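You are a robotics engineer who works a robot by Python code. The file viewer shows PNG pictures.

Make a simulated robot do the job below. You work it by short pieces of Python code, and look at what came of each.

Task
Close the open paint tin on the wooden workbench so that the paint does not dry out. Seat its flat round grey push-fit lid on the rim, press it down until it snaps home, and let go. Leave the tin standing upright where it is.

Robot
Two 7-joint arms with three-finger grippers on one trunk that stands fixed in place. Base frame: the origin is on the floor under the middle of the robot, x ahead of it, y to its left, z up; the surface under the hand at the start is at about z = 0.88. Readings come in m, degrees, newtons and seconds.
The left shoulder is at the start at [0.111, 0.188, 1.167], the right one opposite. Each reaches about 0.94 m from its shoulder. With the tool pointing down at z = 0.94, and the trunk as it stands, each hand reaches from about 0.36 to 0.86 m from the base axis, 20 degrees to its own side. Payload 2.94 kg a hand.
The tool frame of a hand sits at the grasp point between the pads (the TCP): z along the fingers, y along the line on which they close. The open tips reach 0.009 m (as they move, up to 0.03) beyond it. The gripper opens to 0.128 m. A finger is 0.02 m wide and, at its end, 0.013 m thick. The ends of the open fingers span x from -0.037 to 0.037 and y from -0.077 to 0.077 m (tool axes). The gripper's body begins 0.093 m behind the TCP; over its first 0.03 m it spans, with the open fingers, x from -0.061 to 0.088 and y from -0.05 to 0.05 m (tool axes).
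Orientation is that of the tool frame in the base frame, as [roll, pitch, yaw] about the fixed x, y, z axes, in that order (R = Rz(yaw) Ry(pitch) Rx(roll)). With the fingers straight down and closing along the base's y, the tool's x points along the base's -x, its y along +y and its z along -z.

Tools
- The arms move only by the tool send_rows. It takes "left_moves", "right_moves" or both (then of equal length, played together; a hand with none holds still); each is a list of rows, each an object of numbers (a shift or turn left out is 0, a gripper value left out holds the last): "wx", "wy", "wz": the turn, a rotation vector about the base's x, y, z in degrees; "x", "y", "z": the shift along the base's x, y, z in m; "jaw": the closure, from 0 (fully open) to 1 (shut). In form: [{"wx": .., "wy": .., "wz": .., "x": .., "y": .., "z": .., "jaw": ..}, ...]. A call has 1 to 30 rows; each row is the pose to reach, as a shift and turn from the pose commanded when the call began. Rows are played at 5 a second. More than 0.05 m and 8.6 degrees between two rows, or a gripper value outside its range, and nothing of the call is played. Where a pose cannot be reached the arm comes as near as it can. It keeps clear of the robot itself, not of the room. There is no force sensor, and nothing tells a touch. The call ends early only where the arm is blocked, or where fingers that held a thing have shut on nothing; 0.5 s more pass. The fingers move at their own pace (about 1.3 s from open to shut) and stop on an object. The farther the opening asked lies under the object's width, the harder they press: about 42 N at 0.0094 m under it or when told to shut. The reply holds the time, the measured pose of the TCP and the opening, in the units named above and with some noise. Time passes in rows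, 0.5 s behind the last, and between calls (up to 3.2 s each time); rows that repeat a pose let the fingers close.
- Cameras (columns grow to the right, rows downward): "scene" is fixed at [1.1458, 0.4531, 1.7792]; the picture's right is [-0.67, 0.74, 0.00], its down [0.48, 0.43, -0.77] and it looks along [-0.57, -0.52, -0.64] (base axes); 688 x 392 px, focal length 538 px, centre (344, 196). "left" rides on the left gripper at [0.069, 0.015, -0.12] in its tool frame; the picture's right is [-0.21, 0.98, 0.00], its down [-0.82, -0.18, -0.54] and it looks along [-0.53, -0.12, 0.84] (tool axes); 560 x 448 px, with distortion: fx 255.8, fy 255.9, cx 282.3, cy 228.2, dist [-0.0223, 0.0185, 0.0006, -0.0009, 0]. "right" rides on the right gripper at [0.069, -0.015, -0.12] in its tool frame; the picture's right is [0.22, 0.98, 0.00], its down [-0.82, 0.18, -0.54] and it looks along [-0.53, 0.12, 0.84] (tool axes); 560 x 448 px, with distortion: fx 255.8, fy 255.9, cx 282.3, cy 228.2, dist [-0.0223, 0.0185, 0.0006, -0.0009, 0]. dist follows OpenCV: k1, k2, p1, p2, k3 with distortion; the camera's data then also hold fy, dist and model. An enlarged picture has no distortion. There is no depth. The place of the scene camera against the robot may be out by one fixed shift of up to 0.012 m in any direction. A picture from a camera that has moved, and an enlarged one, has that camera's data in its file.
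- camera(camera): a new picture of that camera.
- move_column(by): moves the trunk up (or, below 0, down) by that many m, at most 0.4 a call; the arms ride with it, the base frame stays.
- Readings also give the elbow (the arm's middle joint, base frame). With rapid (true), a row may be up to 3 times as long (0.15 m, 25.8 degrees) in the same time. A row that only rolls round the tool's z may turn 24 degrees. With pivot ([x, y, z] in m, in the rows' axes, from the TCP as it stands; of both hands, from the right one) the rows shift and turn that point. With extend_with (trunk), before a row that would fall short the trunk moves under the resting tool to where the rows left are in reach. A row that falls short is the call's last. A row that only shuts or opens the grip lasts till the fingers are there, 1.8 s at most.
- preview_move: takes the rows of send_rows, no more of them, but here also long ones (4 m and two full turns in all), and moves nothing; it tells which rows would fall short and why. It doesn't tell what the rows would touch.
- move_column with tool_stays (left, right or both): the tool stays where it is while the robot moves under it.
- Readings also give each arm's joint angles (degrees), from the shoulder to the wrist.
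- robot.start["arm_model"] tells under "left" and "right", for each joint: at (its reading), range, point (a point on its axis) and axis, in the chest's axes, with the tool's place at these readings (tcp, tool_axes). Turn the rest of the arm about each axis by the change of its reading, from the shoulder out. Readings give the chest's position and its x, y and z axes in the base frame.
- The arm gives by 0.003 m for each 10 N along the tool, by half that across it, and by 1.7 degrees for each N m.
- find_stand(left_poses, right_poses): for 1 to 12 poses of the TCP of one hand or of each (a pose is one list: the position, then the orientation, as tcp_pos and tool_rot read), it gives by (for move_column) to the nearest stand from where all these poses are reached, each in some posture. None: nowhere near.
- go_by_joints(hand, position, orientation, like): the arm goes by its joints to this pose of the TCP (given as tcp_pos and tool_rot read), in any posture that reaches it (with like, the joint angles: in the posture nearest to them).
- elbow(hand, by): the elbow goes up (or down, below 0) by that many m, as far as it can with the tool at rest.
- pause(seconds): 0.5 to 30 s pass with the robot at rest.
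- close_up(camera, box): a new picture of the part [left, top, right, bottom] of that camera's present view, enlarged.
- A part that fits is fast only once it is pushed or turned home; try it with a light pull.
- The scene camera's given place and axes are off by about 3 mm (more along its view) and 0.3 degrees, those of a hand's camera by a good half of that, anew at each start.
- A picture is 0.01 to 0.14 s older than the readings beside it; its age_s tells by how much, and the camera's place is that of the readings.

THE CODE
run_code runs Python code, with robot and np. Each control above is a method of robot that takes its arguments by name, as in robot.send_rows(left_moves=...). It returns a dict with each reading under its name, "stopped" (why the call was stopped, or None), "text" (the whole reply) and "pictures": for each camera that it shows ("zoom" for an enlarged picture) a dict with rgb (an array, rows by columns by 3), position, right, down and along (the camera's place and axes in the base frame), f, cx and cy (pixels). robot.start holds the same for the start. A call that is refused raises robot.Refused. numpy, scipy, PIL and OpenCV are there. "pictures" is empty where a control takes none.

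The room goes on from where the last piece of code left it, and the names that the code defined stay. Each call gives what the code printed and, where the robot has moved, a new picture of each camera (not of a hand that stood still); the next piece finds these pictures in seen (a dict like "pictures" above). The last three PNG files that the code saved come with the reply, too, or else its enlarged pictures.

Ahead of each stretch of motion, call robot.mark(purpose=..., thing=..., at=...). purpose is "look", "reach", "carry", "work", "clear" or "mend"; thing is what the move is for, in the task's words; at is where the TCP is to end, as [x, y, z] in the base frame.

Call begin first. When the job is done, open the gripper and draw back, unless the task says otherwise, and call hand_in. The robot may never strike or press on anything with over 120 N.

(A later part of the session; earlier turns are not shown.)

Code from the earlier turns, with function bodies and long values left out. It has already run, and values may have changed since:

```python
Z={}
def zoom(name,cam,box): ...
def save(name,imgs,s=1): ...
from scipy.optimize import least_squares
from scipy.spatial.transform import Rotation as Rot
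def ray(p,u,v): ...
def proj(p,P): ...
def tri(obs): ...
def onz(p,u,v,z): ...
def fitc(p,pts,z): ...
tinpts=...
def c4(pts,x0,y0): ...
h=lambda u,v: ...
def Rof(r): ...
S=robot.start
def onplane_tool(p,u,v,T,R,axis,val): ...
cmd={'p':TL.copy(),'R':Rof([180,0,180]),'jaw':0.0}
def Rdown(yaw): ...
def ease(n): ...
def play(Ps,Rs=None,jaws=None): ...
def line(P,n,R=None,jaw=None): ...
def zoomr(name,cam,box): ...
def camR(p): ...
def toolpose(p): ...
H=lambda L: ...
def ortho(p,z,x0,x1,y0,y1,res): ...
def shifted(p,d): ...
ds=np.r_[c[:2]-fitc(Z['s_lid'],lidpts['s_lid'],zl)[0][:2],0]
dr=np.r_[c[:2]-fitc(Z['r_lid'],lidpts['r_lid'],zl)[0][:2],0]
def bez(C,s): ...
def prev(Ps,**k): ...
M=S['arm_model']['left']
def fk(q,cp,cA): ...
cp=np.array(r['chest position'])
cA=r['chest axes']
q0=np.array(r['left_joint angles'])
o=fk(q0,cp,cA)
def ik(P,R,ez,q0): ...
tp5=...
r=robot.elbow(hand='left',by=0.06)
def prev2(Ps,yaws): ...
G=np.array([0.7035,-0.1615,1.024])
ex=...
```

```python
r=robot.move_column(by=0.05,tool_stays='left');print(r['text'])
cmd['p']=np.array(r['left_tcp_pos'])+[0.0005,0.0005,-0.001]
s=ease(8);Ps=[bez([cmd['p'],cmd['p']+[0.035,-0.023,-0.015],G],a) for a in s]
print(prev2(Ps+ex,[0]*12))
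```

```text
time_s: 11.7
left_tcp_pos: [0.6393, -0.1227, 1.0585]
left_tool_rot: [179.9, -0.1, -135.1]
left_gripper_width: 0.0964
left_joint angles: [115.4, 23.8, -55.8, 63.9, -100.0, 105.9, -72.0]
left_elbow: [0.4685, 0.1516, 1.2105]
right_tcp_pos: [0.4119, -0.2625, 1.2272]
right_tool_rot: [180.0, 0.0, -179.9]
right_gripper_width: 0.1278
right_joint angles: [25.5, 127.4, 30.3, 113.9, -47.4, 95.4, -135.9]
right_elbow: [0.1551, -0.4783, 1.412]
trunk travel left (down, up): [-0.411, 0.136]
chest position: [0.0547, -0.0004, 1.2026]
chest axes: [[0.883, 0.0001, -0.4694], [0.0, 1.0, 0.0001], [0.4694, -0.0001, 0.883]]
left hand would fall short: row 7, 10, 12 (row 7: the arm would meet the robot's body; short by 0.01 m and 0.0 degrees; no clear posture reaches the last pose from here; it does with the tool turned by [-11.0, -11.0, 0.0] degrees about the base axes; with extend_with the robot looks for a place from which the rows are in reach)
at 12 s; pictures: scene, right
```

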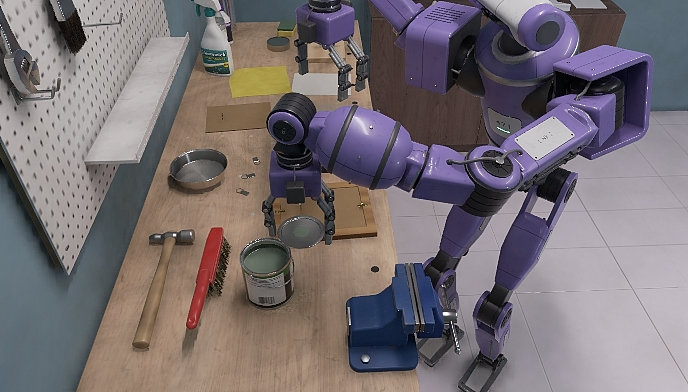

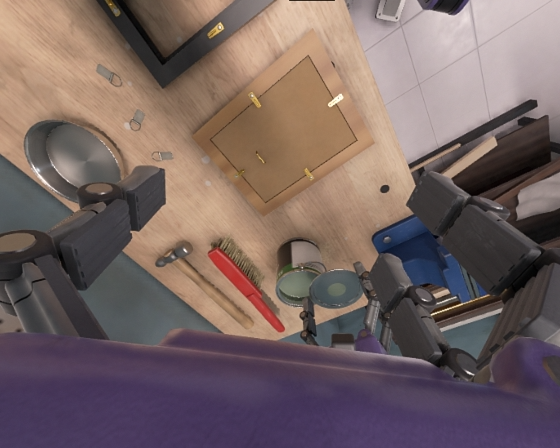

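```python
def short(t): return t[:150]
for zg in [1.024,1.021,1.018]:
  for dy in [0,-30,-60,30]:
    for n in (5,8,14):
        G=np.array([0.7035,-0.1615,zg]);s=ease(n);Ps=[bez([cmd['p'],cmd['p']+[0.015,-0.01,-0.03],G],a) for a in s]
        ex=[[0.7035,-0.1615,z] for z in (1.012,1.02,1.025,1.03,1.035,1.0)]
        print(zg,dy,n,short(prev2(Ps+ex,list(s*dy)+[dy]*6)))
```

```text
1.024 0 5 left hand would fall short: row 4, 10 (row 4: the arm would meet the robot's body; short by 0.011 m and 0.0 degrees; another posture of the arm reache
1.024 0 8 left hand would fall short: row 6, 13 (row 6: the arm would meet the robot's body; short by 0.008 m and 0.0 degrees; another posture of the arm reache
1.024 0 14 left hand would fall short: row 12, 19 (row 12: the arm would meet the robot's body; short by 0.006 m and 0.0 degrees; another posture of the arm reac
1.024 -30 5 left hand would fall short: row 4, 10 (row 4: the arm would meet the robot's body; short by 0.011 m and 4.0 degrees; another posture of the arm reache
1.024 -30 8 left hand would fall short: row 6, 13 (row 6: the arm would meet the robot's body; short by 0.006 m and 2.0 degrees; another posture of the arm reache
1.024 -30 14 left hand would fall short: row 12, 19 (row 12: the arm would meet the robot's body; short by 0.006 m and 2.0 degrees; another posture of the arm reac
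1.024 -60 5 left hand would fall short: row 4, 10 (row 4: the arm would meet the robot's body; short by 0.011 m and 6.0 degrees; another posture of the arm reache
1.024 -60 8 left hand would fall short: row 7, 13 (row 7: the arm would meet the robot's body; short by 0.009 m and 6.0 degrees; another posture of the arm reache
1.024 -60 14 left hand would fall short: row 12, 19 (row 12: the arm would meet the robot's body; short by 0.006 m and 3.0 degrees; another posture of the arm reac
1.024 30 5 left hand would fall short: row 4 (row 4: the arm would meet the robot's body; short by 0.007 m and 2.0 degrees; no clear posture reaches the last pos
1.024 30 8 left hand would fall short: row 6, 13 (row 6: the arm would meet the robot's body; short by 0.006 m and 2.0 degrees; no clear posture reaches the last
1.024 30 14 left hand would fall short: row 11, 19 (row 11: the arm would meet the robot's body; short by 0.008 m and 2.0 degrees; no clear posture reaches the la
1.021 0 5 left hand would fall short: row 4 (row 4: the arm would meet the robot's body; short by 0.01 m and 0.0 degrees; another posture of the arm reaches the
1.021 0 8 left hand would fall short: row 6, 13 (row 6: the arm would meet the robot's body; short by 0.007 m and 0.0 degrees; another posture of the arm reache
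1.021 0 14 left hand would fall short: row 11, 19 (row 11: the arm would meet the robot's body; short by 0.008 m and 0.0 degrees; another posture of the arm reac
1.021 -30 5 left hand would fall short: row 4, 10 (row 4: the arm would meet the robot's body; short by 0.01 m and 3.0 degrees; another posture of the arm reaches
1.021 -30 8 left hand would fall short: row 7, 13 (row 7: the arm would meet the robot's body; short by 0.013 m and 3.0 degrees; another posture of the arm reache
1.021 -30 14 left hand would fall short: row 12 (row 12: the arm would meet the robot's body; short by 0.007 m and 2.0 degrees; another posture of the arm reaches 
1.021 -60 5 left hand would fall short: row 4, 10 (row 4: the arm would meet the robot's body; short by 0.007 m and 4.0 degrees; another posture of the arm reache
1.021 -60 8 left hand would fall short: row 7, 12, 13 (row 7: the arm would meet the robot's body; short by 0.012 m and 7.0 degrees; another posture of the arm re
1.021 -60 14 left hand would fall short: row 12, 19 (row 12: the arm would meet the robot's body; short by 0.007 m and 4.0 degrees; another posture of the arm reac
1.021 30 5 left hand would fall short: row 4 (row 4: the arm would meet the robot's body; short by 0.011 m and 4.0 degrees; no clear posture reaches the last pos
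1.021 30 8 left hand would fall short: row 7, 13 (row 7: the arm would meet the robot's body; short by 0.013 m and 3.0 degrees; no clear posture reaches the last
1.021 30 14 left hand would fall short: row 11, 19 (row 11: the arm would meet the robot's body; short by 0.006 m and 2.0 degrees; no clear posture reaches the la
1.018 0 5 left hand would fall short: row 4 (row 4: the arm would meet the robot's body; short by 0.009 m and 0.0 degrees; another posture of the arm reaches th
1.018 0 8 left hand would fall short: row 6, 13 (row 6: the arm would meet the robot's body; short by 0.006 m and 0.0 degrees; another posture of the arm reache
1.018 0 14 left hand would fall short: row 11 (row 11: the arm would meet the robot's body; short by 0.007 m and 0.0 degrees; another posture of the arm reaches 
1.018 -30 5 left hand would fall short: row 4 (row 4: the arm would meet the robot's body; short by 0.009 m and 3.0 degrees; another posture of the arm reaches th
1.018 -30 8 left hand would fall short: row 6, 13 (row 6: the arm would meet the robot's body; short by 0.008 m and 2.0 degrees; another posture of the arm reache
1.018 -30 14 left hand would fall short: row 11, 19 (row 11: the arm would meet the robot's body; short by 0.008 m and 2.0 degrees; another posture of the arm reac
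1.018 -60 5 left hand would fall short: row 5 (row 5: the arm would meet the robot's body; short by 0.013 m and 6.0 degrees; another posture of the arm reaches th
1.018 -60 8 left hand would fall short: row 7, 12, 13 (row 7: the arm would meet the robot's body; short by 0.01 m and 6.0 degrees; another posture of the arm rea
1.018 -60 14 left hand would fall short: row 12 (row 12: the arm would meet the robot's body; short by 0.006 m and 3.0 degrees; another posture of the arm reaches 
1.018 30 5 left hand would fall short: row 4 (row 4: the arm would meet the robot's body; short by 0.009 m and 3.0 degrees; no clear posture reaches the last pos
1.018 30 8 left hand would fall short: row 7, 13 (row 7: the arm would meet the robot's body; short by 0.012 m and 3.0 degrees; no clear posture reaches the last
1.018 30 14 left hand would fall short: row 13 (row 13: the arm would meet the robot's body; short by 0.004 m and 1.0 degrees; no clear posture reaches the last p
at 12 s; pictures: scene
```

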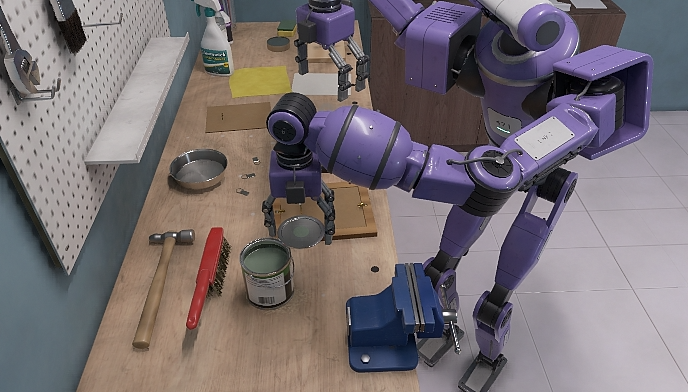

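```python
import re
cp=np.array(r['chest position']);cA=r['chest axes'];q0=np.array(r['left_joint angles'])
def track(q,P,R,n=20):
    q=q.copy();p0=fk(q,cp,cA)[0]
    for k in range(1,n+1):
        tg=p0+(P-p0)*k/n
        for it in range(3):
            def e(q):
                p,Rm,_=fk(q,cp,cA);return np.r_[p-tg,Rot.from_matrix(Rm@R.T).as_rotvec()]
            e0=e(q);J=np.array([(e(q+np.eye(7)[i]*1e-3)-e0)/1e-3 for i in range(7)]).T
            q=q-np.linalg.pinv(J)@e0
    return q
for tg in [(0.64,-0.122,1.2),(0.68,-0.15,1.13),(0.72,-0.172,1.06),(0.72,-0.172,1.02),(0.72,-0.172,0.98),(0.72,-0.172,0.92),(0.75,-0.08,1.06),(0.62,-0.25,1.06),(0.55,-0.06,1.2),(0.75,0.0,1.12)]:
    tg=np.array(tg);Ps=[cmd['p']+(tg-cmd['p'])*k/30 for k in range(1,31)]
    t=prev2(Ps,[0]*30);m=re.search(r'\(row (\d+): (.*?); short by ([\d.]+)',t)
    if m:
        d=(tg-cmd['p']);d/=np.linalg.norm(d);Pb=Ps[int(m[1])-1]-d*float(m[3]);q=track(q0,Pb,Rdown(45))
        print(tg,Pb,m[2],q.round(1),fk(q,cp,cA)[2][3],t[27:t.index('(')])
    else: print(tg,t,track(q0,tg,Rdown(45)).round(1))
```

```text
[ 0.64  -0.122  1.2  ] [ 0.6399 -0.1221  1.1248] the arm would meet the robot's body [121.5  23.6 -53.8  59.9 -97.5 110.5 -73.1] [0.4639 0.1424 1.249 ]  row 15, 16, 17, 18, 19, 20, 21, 22, 23, 24, 25, 26, 27, 28, 29, 30 
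[ 0.68 -0.15  1.13] [ 0.6679 -0.1416  1.1081] the arm would meet the robot's body [123.7  18.  -55.8  46.8 -99.9 107.1 -80.2] [0.4566 0.1044 1.2527]  row 23, 24, 25, 26, 27, 28, 29, 30 
[ 0.72  -0.172  1.06 ] [ 0.6961 -0.1571  1.0593] the arm would meet the robot's body [ 123.9   10.7  -58.2   31.1 -102.5  100.8  -88.9] [0.4444 0.0604 1.2407]  row 22, 23, 24, 25, 26, 27, 28, 29, 30 
[ 0.72  -0.172  1.02 ] [ 0.6936 -0.1556  1.0324] the arm would meet the robot's body [ 120.8   11.9  -58.7   35.6 -103.1   99.5  -86.7] [0.4496 0.0726 1.2221]  row 21, 25, 26, 27, 28, 29, 30 
[ 0.72  -0.172  0.98 ] [ 0.7013 -0.1604  0.998 ] the arm would meet the robot's body [ 119.6    8.7  -59.7   29.6 -104.2   96.   -89.8] [0.4437 0.0559 1.2088]  row 24, 27, 28, 29, 30 
[ 0.72  -0.172  0.92 ] [ 0.7091 -0.1652  0.9387] the arm is stretched [ 118.6    1.1  -60.9   14.2 -105.4   89.1  -97.6] [0.4241 0.015  1.1901]  row 27, 28, 29, 30 
[ 0.75 -0.08  1.06] [ 0.7196 -0.0916  1.0593] the arm would meet the robot's body [ 120.7   19.   -57.8   38.  -102.4  102.   -91.1] [0.4606 0.1151 1.2339]  row 23, 28, 29, 30 
[ 0.62 -0.25  1.06] [ 0.6219 -0.2375  1.0598] the arm would meet the robot's body [ 123.8    6.2  -57.5   41.8 -101.6  102.3  -74.2] [0.4345 0.0354 1.2324]  row 28, 29, 30 
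[ 0.55 -0.06  1.2 ] [ 0.5824 -0.0825  1.1485] the arm would meet the robot's body [118.   31.9 -49.6  79.7 -91.8 115.6 -61.3] [0.4672 0.2    1.2423]  row 20, 21, 22, 23, 24, 25, 26, 27, 28, 29, 30 
[0.75 0.   1.12] [ 0.7346 -0.0171  1.1113] the arm would meet the robot's body [ 122.2   27.4  -56.4   40.9 -101.1  106.8  -95.7] [0.465  0.1643 1.2582]  row 27, 29, 30
at 12 s; pictures: scene
```

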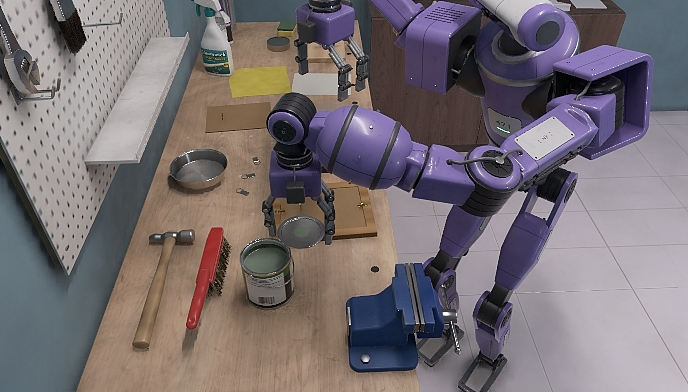

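```python
cp0=cp.copy();cA0=cA
def ik3(P,R,q3,q0):
    def f(q):
        p,Rm,pts=fk(q,cp,cA);return np.r_[(p-P)*10,Rot.from_matrix(Rm@R.T).as_rotvec(),(q[2]-q3)*.01]
    s=least_squares(f,q0);return s.x.round(1),round(s.cost,7)
for dh in [0,0.02,0.035,0.05,0.07]:
    a=np.radians(28.0-dh*70);cp=cp0+np.array([-0.17,0,0.97])*dh;cA=[[np.cos(a),0,-np.sin(a)],[0,1,0],[np.sin(a),0,np.cos(a)]]
    for z in [1.0,1.02,1.04]:
        print(dh,z,*ik3(np.array([0.7025,-0.162,z]),Rdown(45),-60,q0),*ik3(np.array([0.7025,-0.162,z]),Rdown(45),-45,q0))
cp=cp0;cA=cA0
```

```text
0 1.0 [ 120.3    8.   -60.    27.7 -103.8   95.7  -90.7] 0.0 [ 117.5    5.7  -45.    27.5 -119.4   99.4  -92.2] 0.0
0 1.02 [ 122.2    8.   -60.    26.6 -102.8   97.   -91.2] 0.0 [ 119.5    5.8  -45.    26.5 -118.4  100.6  -92.6] 0.0
0 1.04 [ 124.3    7.8  -60.    24.8 -101.9   98.2  -92. ] 0.0 [ 121.8    5.7  -45.    24.7 -117.5  101.5  -93.3] 0.0
0.02 1.0 [ 118.1    5.9  -60.    24.4 -104.6   93.8  -92.5] 0.0 [ 115.6    3.9  -45.    24.3 -120.2   97.   -93.9] 0.0
0.02 1.02 [ 119.9    6.2  -60.    23.9 -103.6   95.1  -92.7] 0.0 [ 117.5    4.2  -45.    23.8 -119.2   98.3  -94. ] 0.0
0.02 1.04 [ 121.9    6.1  -60.    22.6 -102.7   96.4  -93.4] 0.0 [ 119.6    4.3  -45.    22.4 -118.3   99.4  -94.5] 0.0
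0.035 1.0 [ 116.8    3.9  -60.    20.8 -105.1   92.1  -94.5] 0.0 [ 114.7    2.2  -45.    20.6 -120.6   94.9  -95.7] 0.0
0.035 1.02 [ 118.4    4.4  -60.    20.8 -104.2   93.6  -94.4] 0.0 [ 116.3    2.7  -45.    20.7 -119.7   96.3  -95.6] 0.0
0.035 1.04 [ 120.3    4.5  -60.    19.8 -103.3   94.9  -94.9] 0.0 [ 118.3    2.9  -45.    19.7 -118.8   97.5  -95.9] 0.0
0.05 1.0 [ 116.5    0.3  -60.    13.2 -105.2   89.9  -98.4] 0.0 [ 115.2   -0.8  -45.    13.  -120.6   91.5  -99.2] 0.0
0.05 1.02 [ 117.6    1.6  -60.    15.2 -104.5   91.6  -97.4] 0.0 [ 116.1    0.3  -45.    15.1 -119.9   93.6  -98.2] 0.0
0.05 1.04 [ 119.4    1.9  -60.    14.8 -103.6   93.1  -97.6] 0.0 [ 117.9    0.7  -45.    14.6 -119.1   95.   -98.4] 0.0
0.07 1.0 [ 114.3   -1.6  -60.    10.1 -105.6   87.  -100.1] 0.0001178 [ 113.2   -2.5  -45.    10.1 -121.    88.3 -100.6] 0.0001191
0.07 1.02 [ 115.9   -1.2  -60.    10.1 -104.8   88.8 -100.1] 6.61e-05 [ 114.9   -2.   -45.    10.1 -120.1   90.1 -100.6] 6.71e-05
0.07 1.04 [ 117.6   -0.7  -60.    10.1 -104.    90.4 -100.1] 4.8e-05 [ 116.5   -1.6  -45.    10.1 -119.4   91.7 -100.6] 4.88e-05
at 12 s; pictures: none, as the robot has not moved
```

```python
r=robot.move_column(by=0.03,tool_stays='left');print(r['text'])
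cmd['p']=np.array(r['left_tcp_pos'])+[0.0005,0.0005,-0.001]
G=np.array([0.7035,-0.1615,1.022]);s=ease(7);Ps=[bez([cmd['p'],cmd['p']+[0.035,-0.023,-0.02],G],a) for a in s]
ex=[[0.7035,-0.1615,z] for z in (1.012,1.02,1.025,1.03,1.035,1.0,0.99)]
t=prev2(Ps,[0]*7);print(t);print(prev2(Ps+ex,[0]*14))
if t.startswith('every'):
    r=play(Ps)
    zoomr('l6','left',[165,105,405,297]);zoomr('s6','scene',[210,222,324,287]);zoomr('r6','right',[240,240,340,320])
    save('a.png',[Z['l6']['rgb']],2);save('b.png',[Z['s6']['rgb']],2);save('c.png',[Z['r6']['rgb']],2)
```

```text
time_s: 12.8
left_tcp_pos: [0.6411, -0.1216, 1.057]
left_tool_rot: [179.9, -0.2, -135.1]
left_gripper_width: 0.0958
left_joint angles: [110.9, 22.5, -57.8, 62.5, -100.8, 102.6, -73.4]
left_elbow: [0.4572, 0.1555, 1.2292]
right_tcp_pos: [0.412, -0.2629, 1.2558]
right_tool_rot: [180.0, -0.1, -179.9]
right_gripper_width: 0.1278
right_joint angles: [19.2, 128.5, 32.0, 112.8, -47.3, 93.8, -137.2]
right_elbow: [0.1511, -0.4705, 1.4493]
trunk travel left (down, up): [-0.441, 0.106]
chest position: [0.0456, -0.0013, 1.2348]
chest axes: [[0.9051, 0.0, -0.4251], [0.0, 1.0, 0.0001], [0.4251, 0.0, 0.9051]]
every row is in reach
every row is in reach
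cmd [ 0.7035 -0.1615  1.022 ] 0.36 stopped None
time_s: 15.1
left_tcp_pos: [0.7022, -0.1612, 1.0261]
left_tool_rot: [180.0, -0.1, -135.1]
left_gripper_width: 0.0958
left_joint angles: [119.5, 2.6, -57.8, 16.3, -105.8, 93.8, -97.1]
left_elbow: [0.4175, 0.0222, 1.2478]
right_tcp_pos: [0.4116, -0.2618, 1.2573]
right_tool_rot: [180.0, 0.0, 180.0]
right_gripper_width: 0.1278
right_joint angles: [19.4, 128.5, 32.0, 112.8, -47.3, 93.9, -137.2]
right_elbow: [0.152, -0.4752, 1.4515]
left joints allow a turn about the tool's z of: [70.0, -270.0]
trunk travel left (down, up): [-0.441, 0.106]
chest position: [0.0454, -0.0013, 1.2344]
chest axes: [[0.905, 0.0, -0.4255], [0.0, 1.0, 0.0001], [0.4255, -0.0001, 0.905]]
l6 [ 0.6431 -0.199   1.1464] [ 0.456   0.2913 -0.8409] {}
s6 [1.1458 0.4531 1.7792] [-0.5654 -0.5161 -0.6433] {}
r6 [ 0.343  -0.2792  1.3776] [ 0.5271  0.1169 -0.8417] {}
at 15 s; pictures: scene, right, left, a.png, b.png, c.png
```

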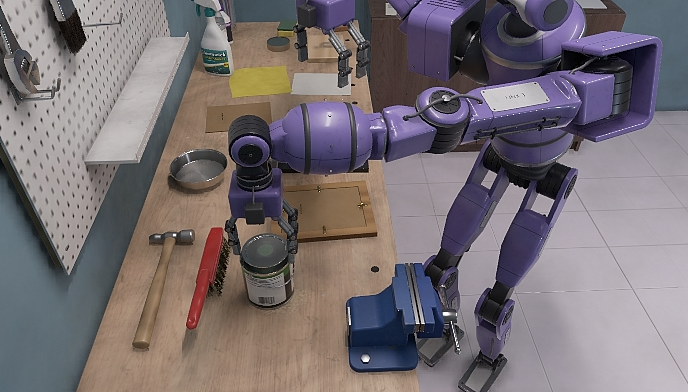

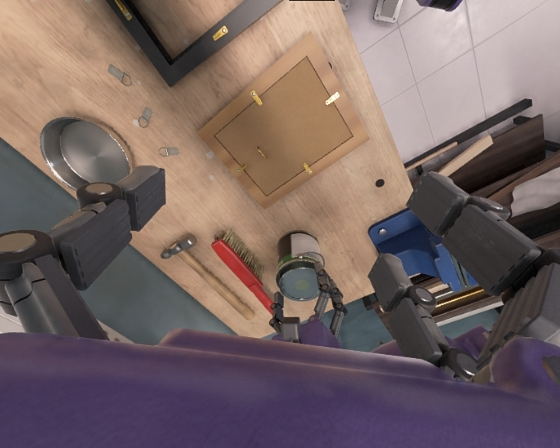

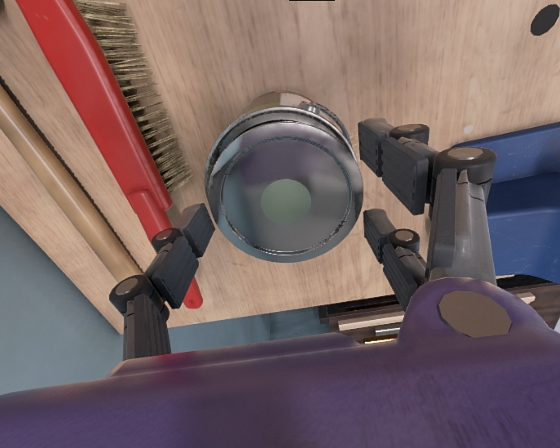

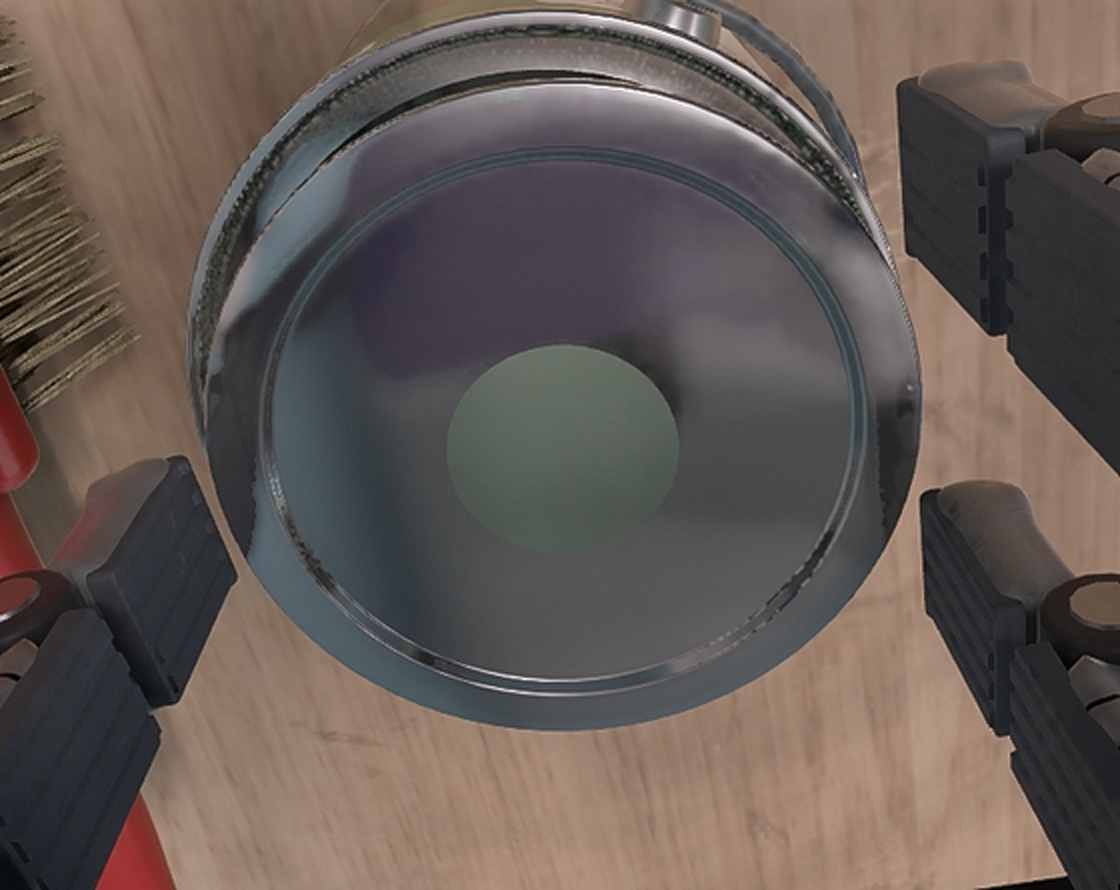

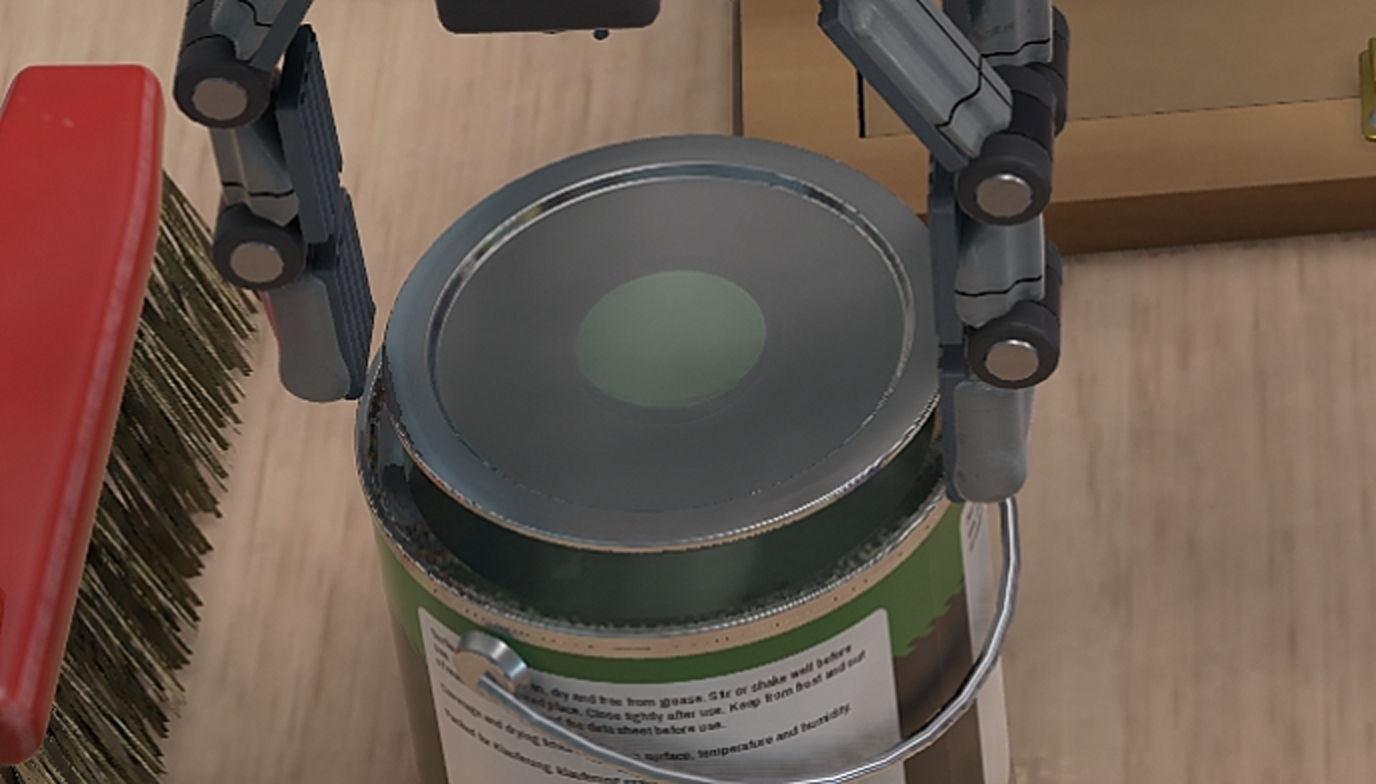

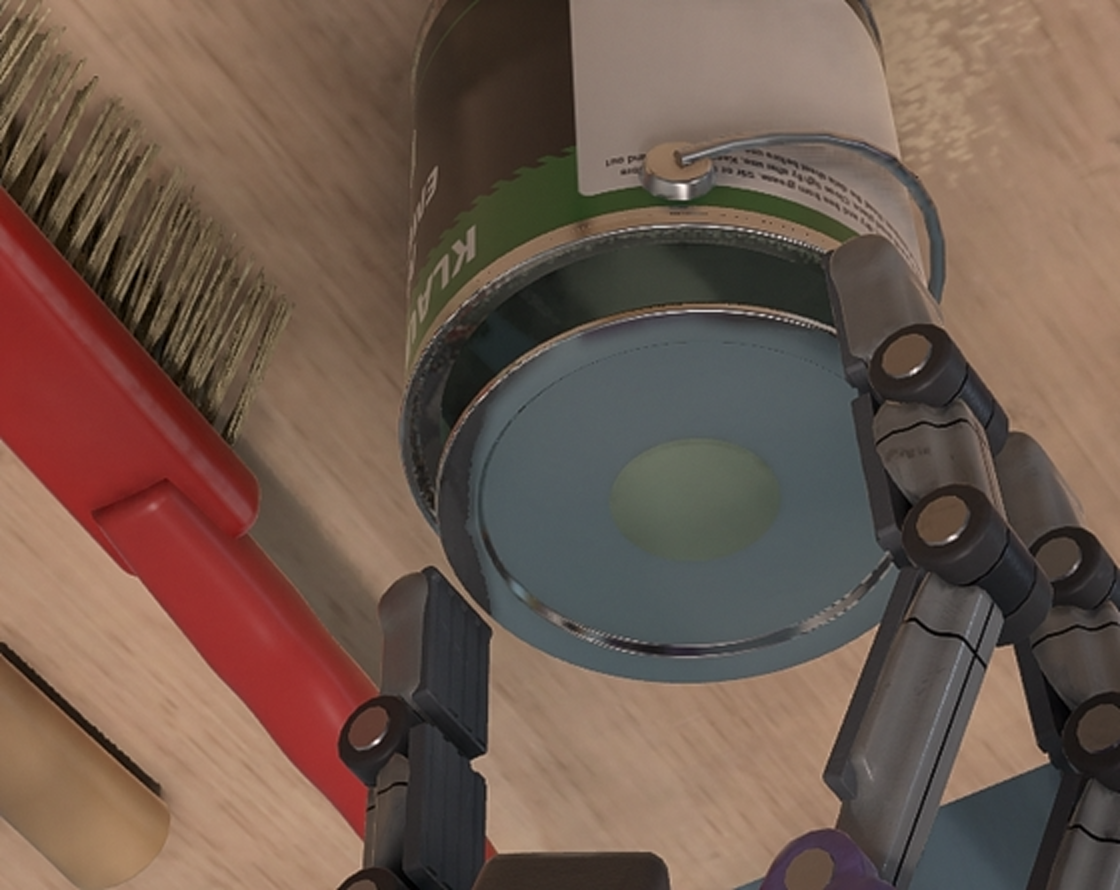

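```python
lid_l=H([(205,420),(236,278),(326,164),(446,100),(566,81),(696,104),(815,174),(895,282),(921,400),(895,532),(815,638),(696,711),(560,731),(426,711),(306,646),(231,541)])
tin_l=H([(188,345),(205,238),(260,138),(340,68),(440,24),(550,9),(660,24),(760,72),(840,155),(890,260),(197,415)])
lid_s=H([(384,355),(410,270),(480,198),(580,151),(700,134),(810,150),(900,196),(400,432),(460,500),(550,540),(650,547),(760,528),(860,477),(925,410)])
tin_s=H([(356,440),(380,345),(450,265),(560,208),(700,186),(820,203),(978,380),(420,566),(540,626),(660,636),(790,609),(900,545)])
lid_r=H([(438,510),(465,420),(540,352),(620,321),(710,311),(810,322),(460,578),(520,636),(600,671),(690,683),(790,668),(860,637)])
tin_r=H([(399,430),(415,368),(470,300),(560,250),(690,225),(800,239),(408,485),(434,535)])
def fitr(p,pts,rad):
    def f(c):
        P=np.array([onz(p,u,v,c[2]) for u,v in pts]);return np.hypot(P[:,0]-c[0],P[:,1]-c[1])-rad
    return least_squares(f,[.7,-.16,1.0]).x
def fitrz(p,pts,rad,z):
    P=np.array([onz(p,u,v,z) for u,v in pts])
    return least_squares(lambda c:np.hypot(P[:,0]-c[0],P[:,1]-c[1])-rad,[.7,-.16]).x
print('left lid',fitr(Z['l6'],lid_l,0.0464),'tin',fitr(Z['l6'],tin_l,0.0511),fitr(Z['l6'],tin_l,0.0514))
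s6=shifted(Z['s6'],ds);r6=shifted(Z['r6'],dr)
for z in [0.989,0.990,0.991,0.992]: print('tin',z,fitc(Z['l6'],tin_l,z)[0],fitc(s6,tin_s,z)[0],fitrz(r6,tin_r,0.0512,z))
for z in [1.006,1.007,1.008,1.009]: print('lid',z,fitc(Z['l6'],lid_l,z)[0],fitc(s6,lid_s,z)[0],fitc(r6,lid_r,z)[0])
```

```text
left lid [ 0.7019 -0.1591  1.0092] tin [ 0.7029 -0.1611  0.9886] [ 0.7033 -0.1608  0.9877]
tin 0.989 [ 0.7028 -0.1612  0.051 ] [ 0.7015 -0.1646  0.0519] [ 0.7044 -0.162 ]
tin 0.99 [ 0.7024 -0.1614  0.0506] [ 0.7021 -0.1638  0.0518] [ 0.7035 -0.1622]
tin 0.991 [ 0.702  -0.1616  0.0503] [ 0.7027 -0.163   0.0517] [ 0.7027 -0.1623]
tin 0.992 [ 0.7016 -0.1619  0.05  ] [ 0.7032 -0.1622  0.0517] [ 0.7018 -0.1625]
lid 1.006 [ 0.7033 -0.1582  0.0475] [ 0.7006 -0.163   0.0475] [ 0.7039 -0.1589  0.047 ]
lid 1.007 [ 0.7029 -0.1585  0.0471] [ 0.7011 -0.1622  0.0474] [ 0.703  -0.1592  0.0468]
lid 1.008 [ 0.7024 -0.1588  0.0468] [ 0.7017 -0.1614  0.0473] [ 0.702  -0.1595  0.0467]
lid 1.009 [ 0.702  -0.159   0.0465] [ 0.7023 -0.1606  0.0473] [ 0.701  -0.1599  0.0466]
at 15 s; pictures: none, as the robot has not moved
```

```python
P0=cmd['p'].copy();G=P0+[0.0008,-0.0024,-0.013]
Ps=[bez([P0,P0+[0.0008,-0.0024,-0.005],G],a) for a in ease(5)]
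t=prev2(Ps+[G-[0,0,d] for d in (0.005,0.01,0.015,0.02,0.025,0.03)],[0]*11);print(t)
def views(k):
    zoomr('l%d'%k,'left',[160,95,410,295]);zoomr('s%d'%k,'scene',[210,222,324,287]);zoomr('r%d'%k,'right',[250,240,350,320])
    save('a.png',[Z['l%d'%k]['rgb']],2);save('b.png',[Z['s%d'%k]['rgb']],2);save('c.png',[Z['r%d'%k]['rgb']],2)
if prev2(Ps,[0]*5).startswith('every'):
    r=play(Ps);views(7)
```

```text
every row is in reach
cmd [ 0.7043 -0.1639  1.009 ] 0.36 stopped None
time_s: 16.3
left_tcp_pos: [0.7019, -0.1641, 1.0126]
left_tool_rot: [-179.9, -0.1, -135.1]
left_gripper_width: 0.0958
left_joint angles: [120.0, 0.1, -58.1, 11.2, -105.8, 92.0, -99.4]
left_elbow: [0.4127, 0.0093, 1.2465]
right_tcp_pos: [0.4112, -0.2616, 1.2575]
right_tool_rot: [180.0, 0.0, 180.0]
right_gripper_width: 0.1278
right_joint angles: [19.4, 128.5, 32.0, 112.8, -47.3, 93.9, -137.2]
right_elbow: [0.154, -0.4717, 1.4513]
left joints allow a turn about the tool's z of: [70.0, -10.0]
trunk travel left (down, up): [-0.441, 0.106]
chest position: [0.0451, -0.0012, 1.2345]
chest axes: [[0.9051, 0.0, -0.4251], [0.0, 1.0, 0.0], [0.4251, 0.0, 0.9051]]
l7 [ 0.6422 -0.2016  1.1331] [ 0.4561  0.2902 -0.8413] {}
s7 [1.1458 0.4531 1.7792] [-0.5654 -0.5161 -0.6433] {}
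r7 [ 0.3426 -0.279   1.3778] [ 0.5275  0.1171 -0.8414] {}
at 16 s; pictures: scene, left, a.png, b.png, c.png
```

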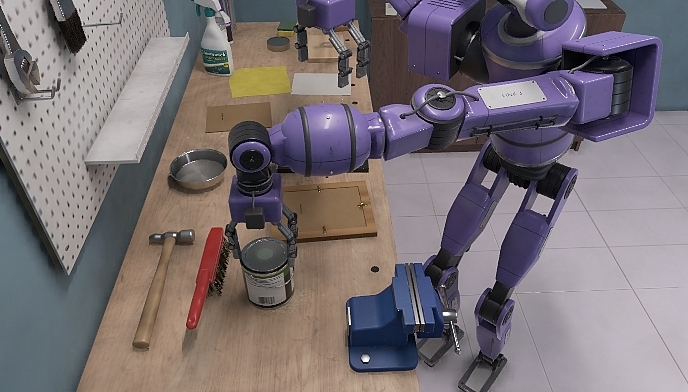

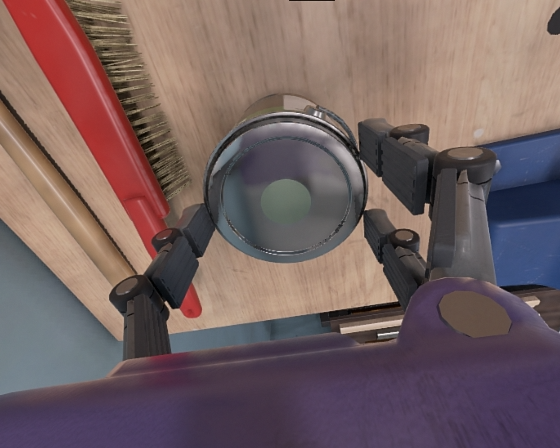

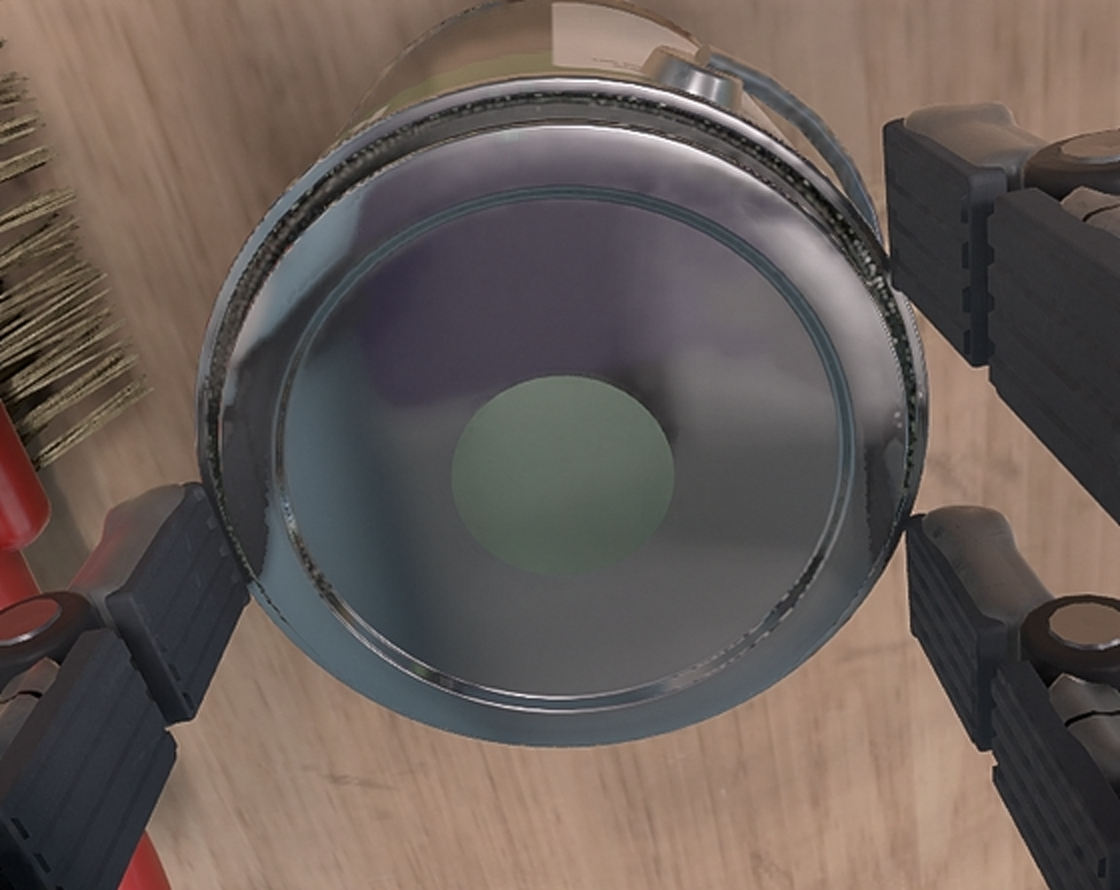

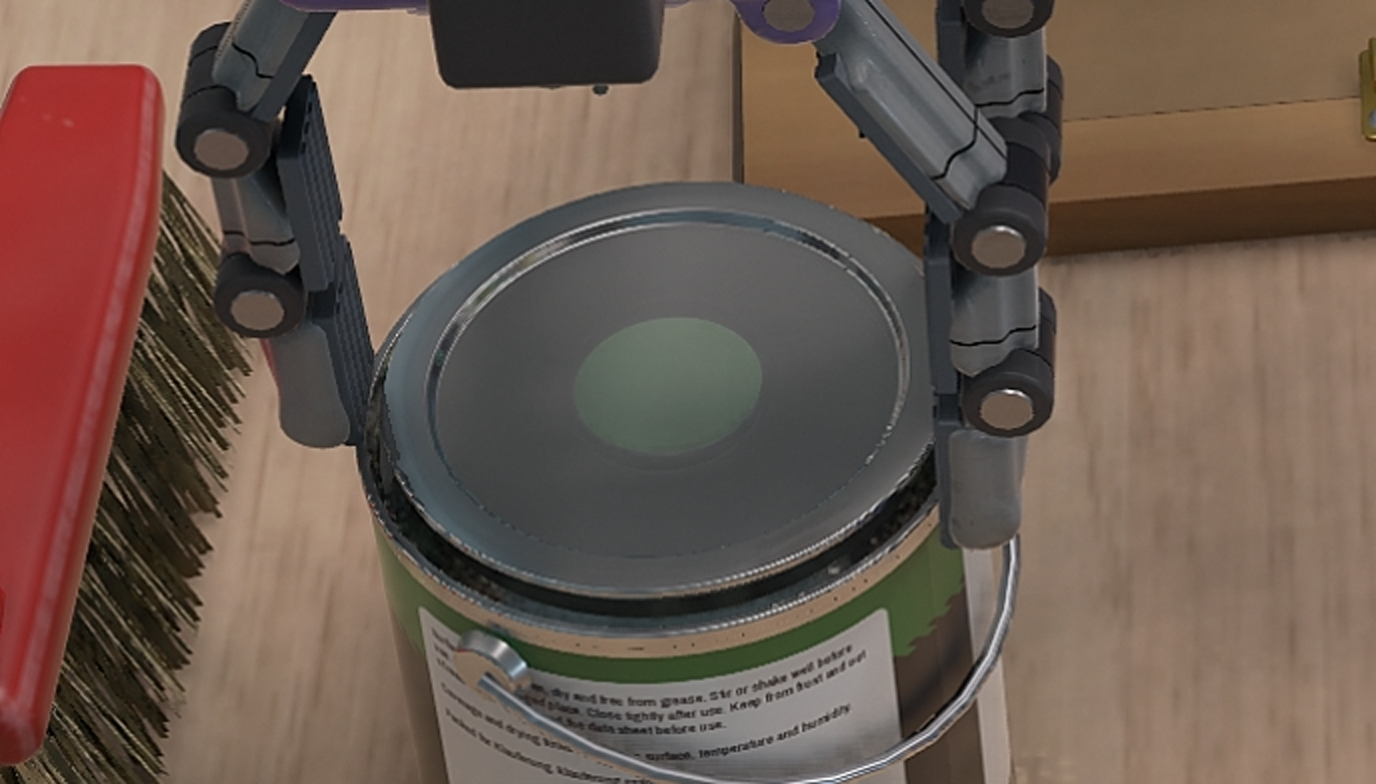

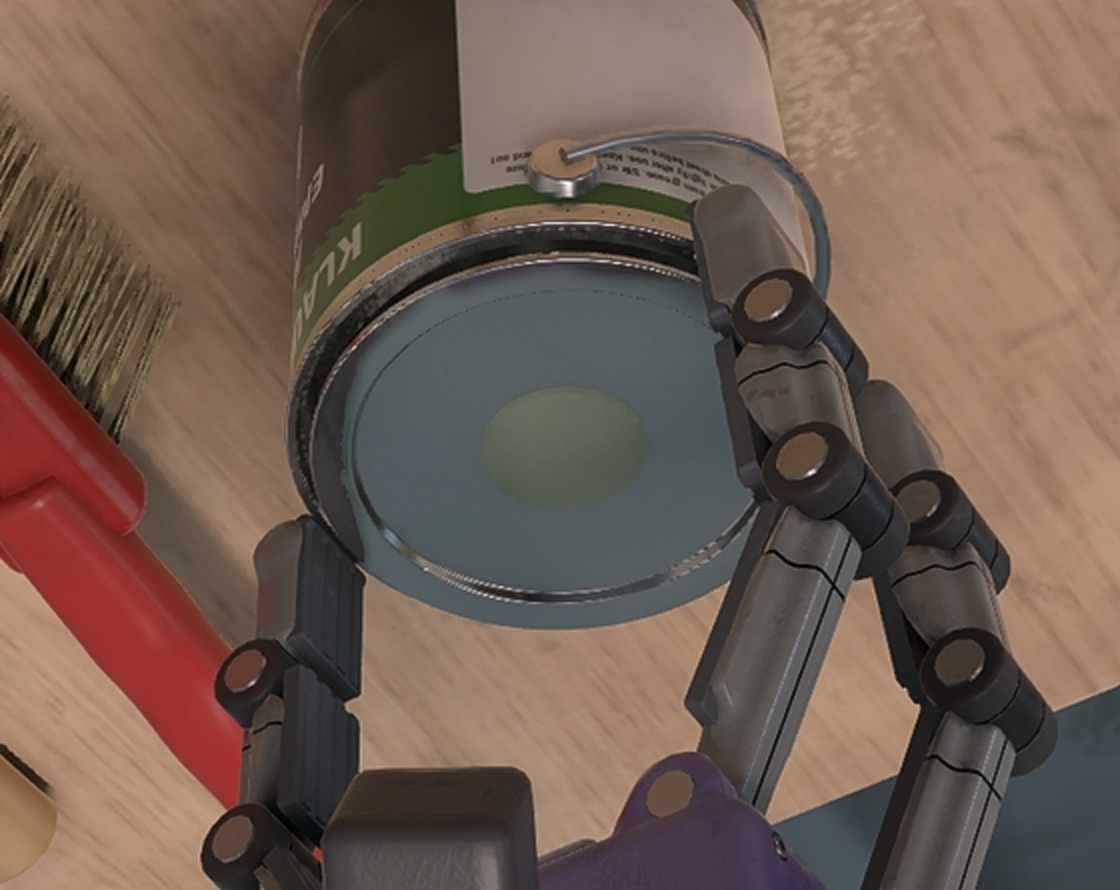

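```python
lid_l7=H([(219,447),(249,311),(335,201),(451,140),(566,122),(691,144),(805,211),(882,315),(907,428),(882,555),(805,656),(691,727),(560,746),(431,727),(316,664),(244,563)])
tin_l7=H([(196,420),(215,305),(270,206),(350,135),(450,89),(560,75),(670,90),(770,135),(855,215),(915,320),(929,410),(918,495),(202,478)])
lid_s7=H([(384,402),(410,317),(480,245),(580,198),(700,181),(810,198),(900,246),(400,479),(460,547),(550,586),(650,593),(760,574),(860,521),(925,450)])
lid_r7=H([(310,450),(337,368),(410,300),(490,269),(580,259),(680,272),(333,526),(392,583),(470,618),(560,630),(660,615),(720,590)])
tin_r7=H([(287,430),(303,365),(357,297),(445,247),(570,221),(680,235),(296,482),(308,510)])
s7=shifted(Z['s7'],ds);r7=shifted(Z['r7'],dr)
for z in [0.988,0.989,0.990,0.991,0.992]: print('tin',z,fitc(Z['l7'],tin_l7,z)[0],fitc(s7,tin_s,z)[0],fitrz(r7,tin_r7,0.0512,z))
for z in [0.994,0.995,0.996,0.997]: print('lid',z,fitc(Z['l7'],lid_l7,z)[0],fitc(s7,lid_s7,z)[0],fitc(r7,lid_r7,z)[0])
```

```text
tin 0.988 [ 0.7019 -0.1613  0.0514] [ 0.7009 -0.1654  0.0519] [ 0.7047 -0.1619]
tin 0.989 [ 0.7015 -0.1616  0.0511] [ 0.7015 -0.1646  0.0519] [ 0.7038 -0.162 ]
tin 0.99 [ 0.7011 -0.1618  0.0507] [ 0.7021 -0.1638  0.0518] [ 0.703  -0.1622]
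tin 0.991 [ 0.7007 -0.1621  0.0504] [ 0.7027 -0.163   0.0517] [ 0.7022 -0.1623]
tin 0.992 [ 0.7003 -0.1624  0.05  ] [ 0.7032 -0.1622  0.0517] [ 0.7013 -0.1625]
lid 0.994 [ 0.7018 -0.1614  0.047 ] [ 0.701  -0.1647  0.0474] [ 0.7036 -0.1615  0.0472]
lid 0.995 [ 0.7014 -0.1616  0.0467] [ 0.7016 -0.1639  0.0473] [ 0.7027 -0.1618  0.0471]
lid 0.996 [ 0.7009 -0.1619  0.0464] [ 0.7021 -0.1631  0.0473] [ 0.7017 -0.1621  0.047 ]
lid 0.997 [ 0.7005 -0.1622  0.046 ] [ 0.7027 -0.1623  0.0472] [ 0.7008 -0.1624  0.0469]
at 16 s; pictures: none, as the robot has not moved
```

```python
r=line(cmd['p']+[0.0005,0.0002,-0.0045],3);views(8)
```

```text
cmd [ 0.7048 -0.1637  1.0045] 0.36 stopped None
time_s: 17.3
left_tcp_pos: [0.7018, -0.1639, 1.0124]
left_tool_rot: [-179.8, 0.0, -134.9]
left_gripper_width: 0.0964
left_joint angles: [118.6, 1.5, -54.8, 15.1, -109.6, 92.9, -97.4]
left_elbow: [0.4149, 0.0175, 1.2416]
right_tcp_pos: [0.4106, -0.2627, 1.2576]
right_tool_rot: [180.0, 0.0, 180.0]
right_gripper_width: 0.1278
right_joint angles: [19.5, 128.5, 32.1, 112.7, -47.3, 94.0, -137.1]
right_elbow: [0.1527, -0.4737, 1.4512]
left joints allow a turn about the tool's z of: [70.0, -20.0]
trunk travel left (down, up): [-0.441, 0.106]
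chest position: [0.045, -0.0003, 1.2341]
chest axes: [[0.9049, -0.0001, -0.4256], [0.0, 1.0, -0.0002], [0.4256, 0.0002, 0.9049]]
l8 [ 0.6417 -0.2012  1.134 ] [ 0.4601  0.2912 -0.8387] {}
s8 [1.1458 0.4531 1.7792] [-0.5654 -0.5161 -0.6433] {}
r8 [ 0.3412 -0.2781  1.3781] [ 0.5269  0.1168 -0.8419] {}
at 17 s; pictures: scene, a.png, b.png, c.png
```

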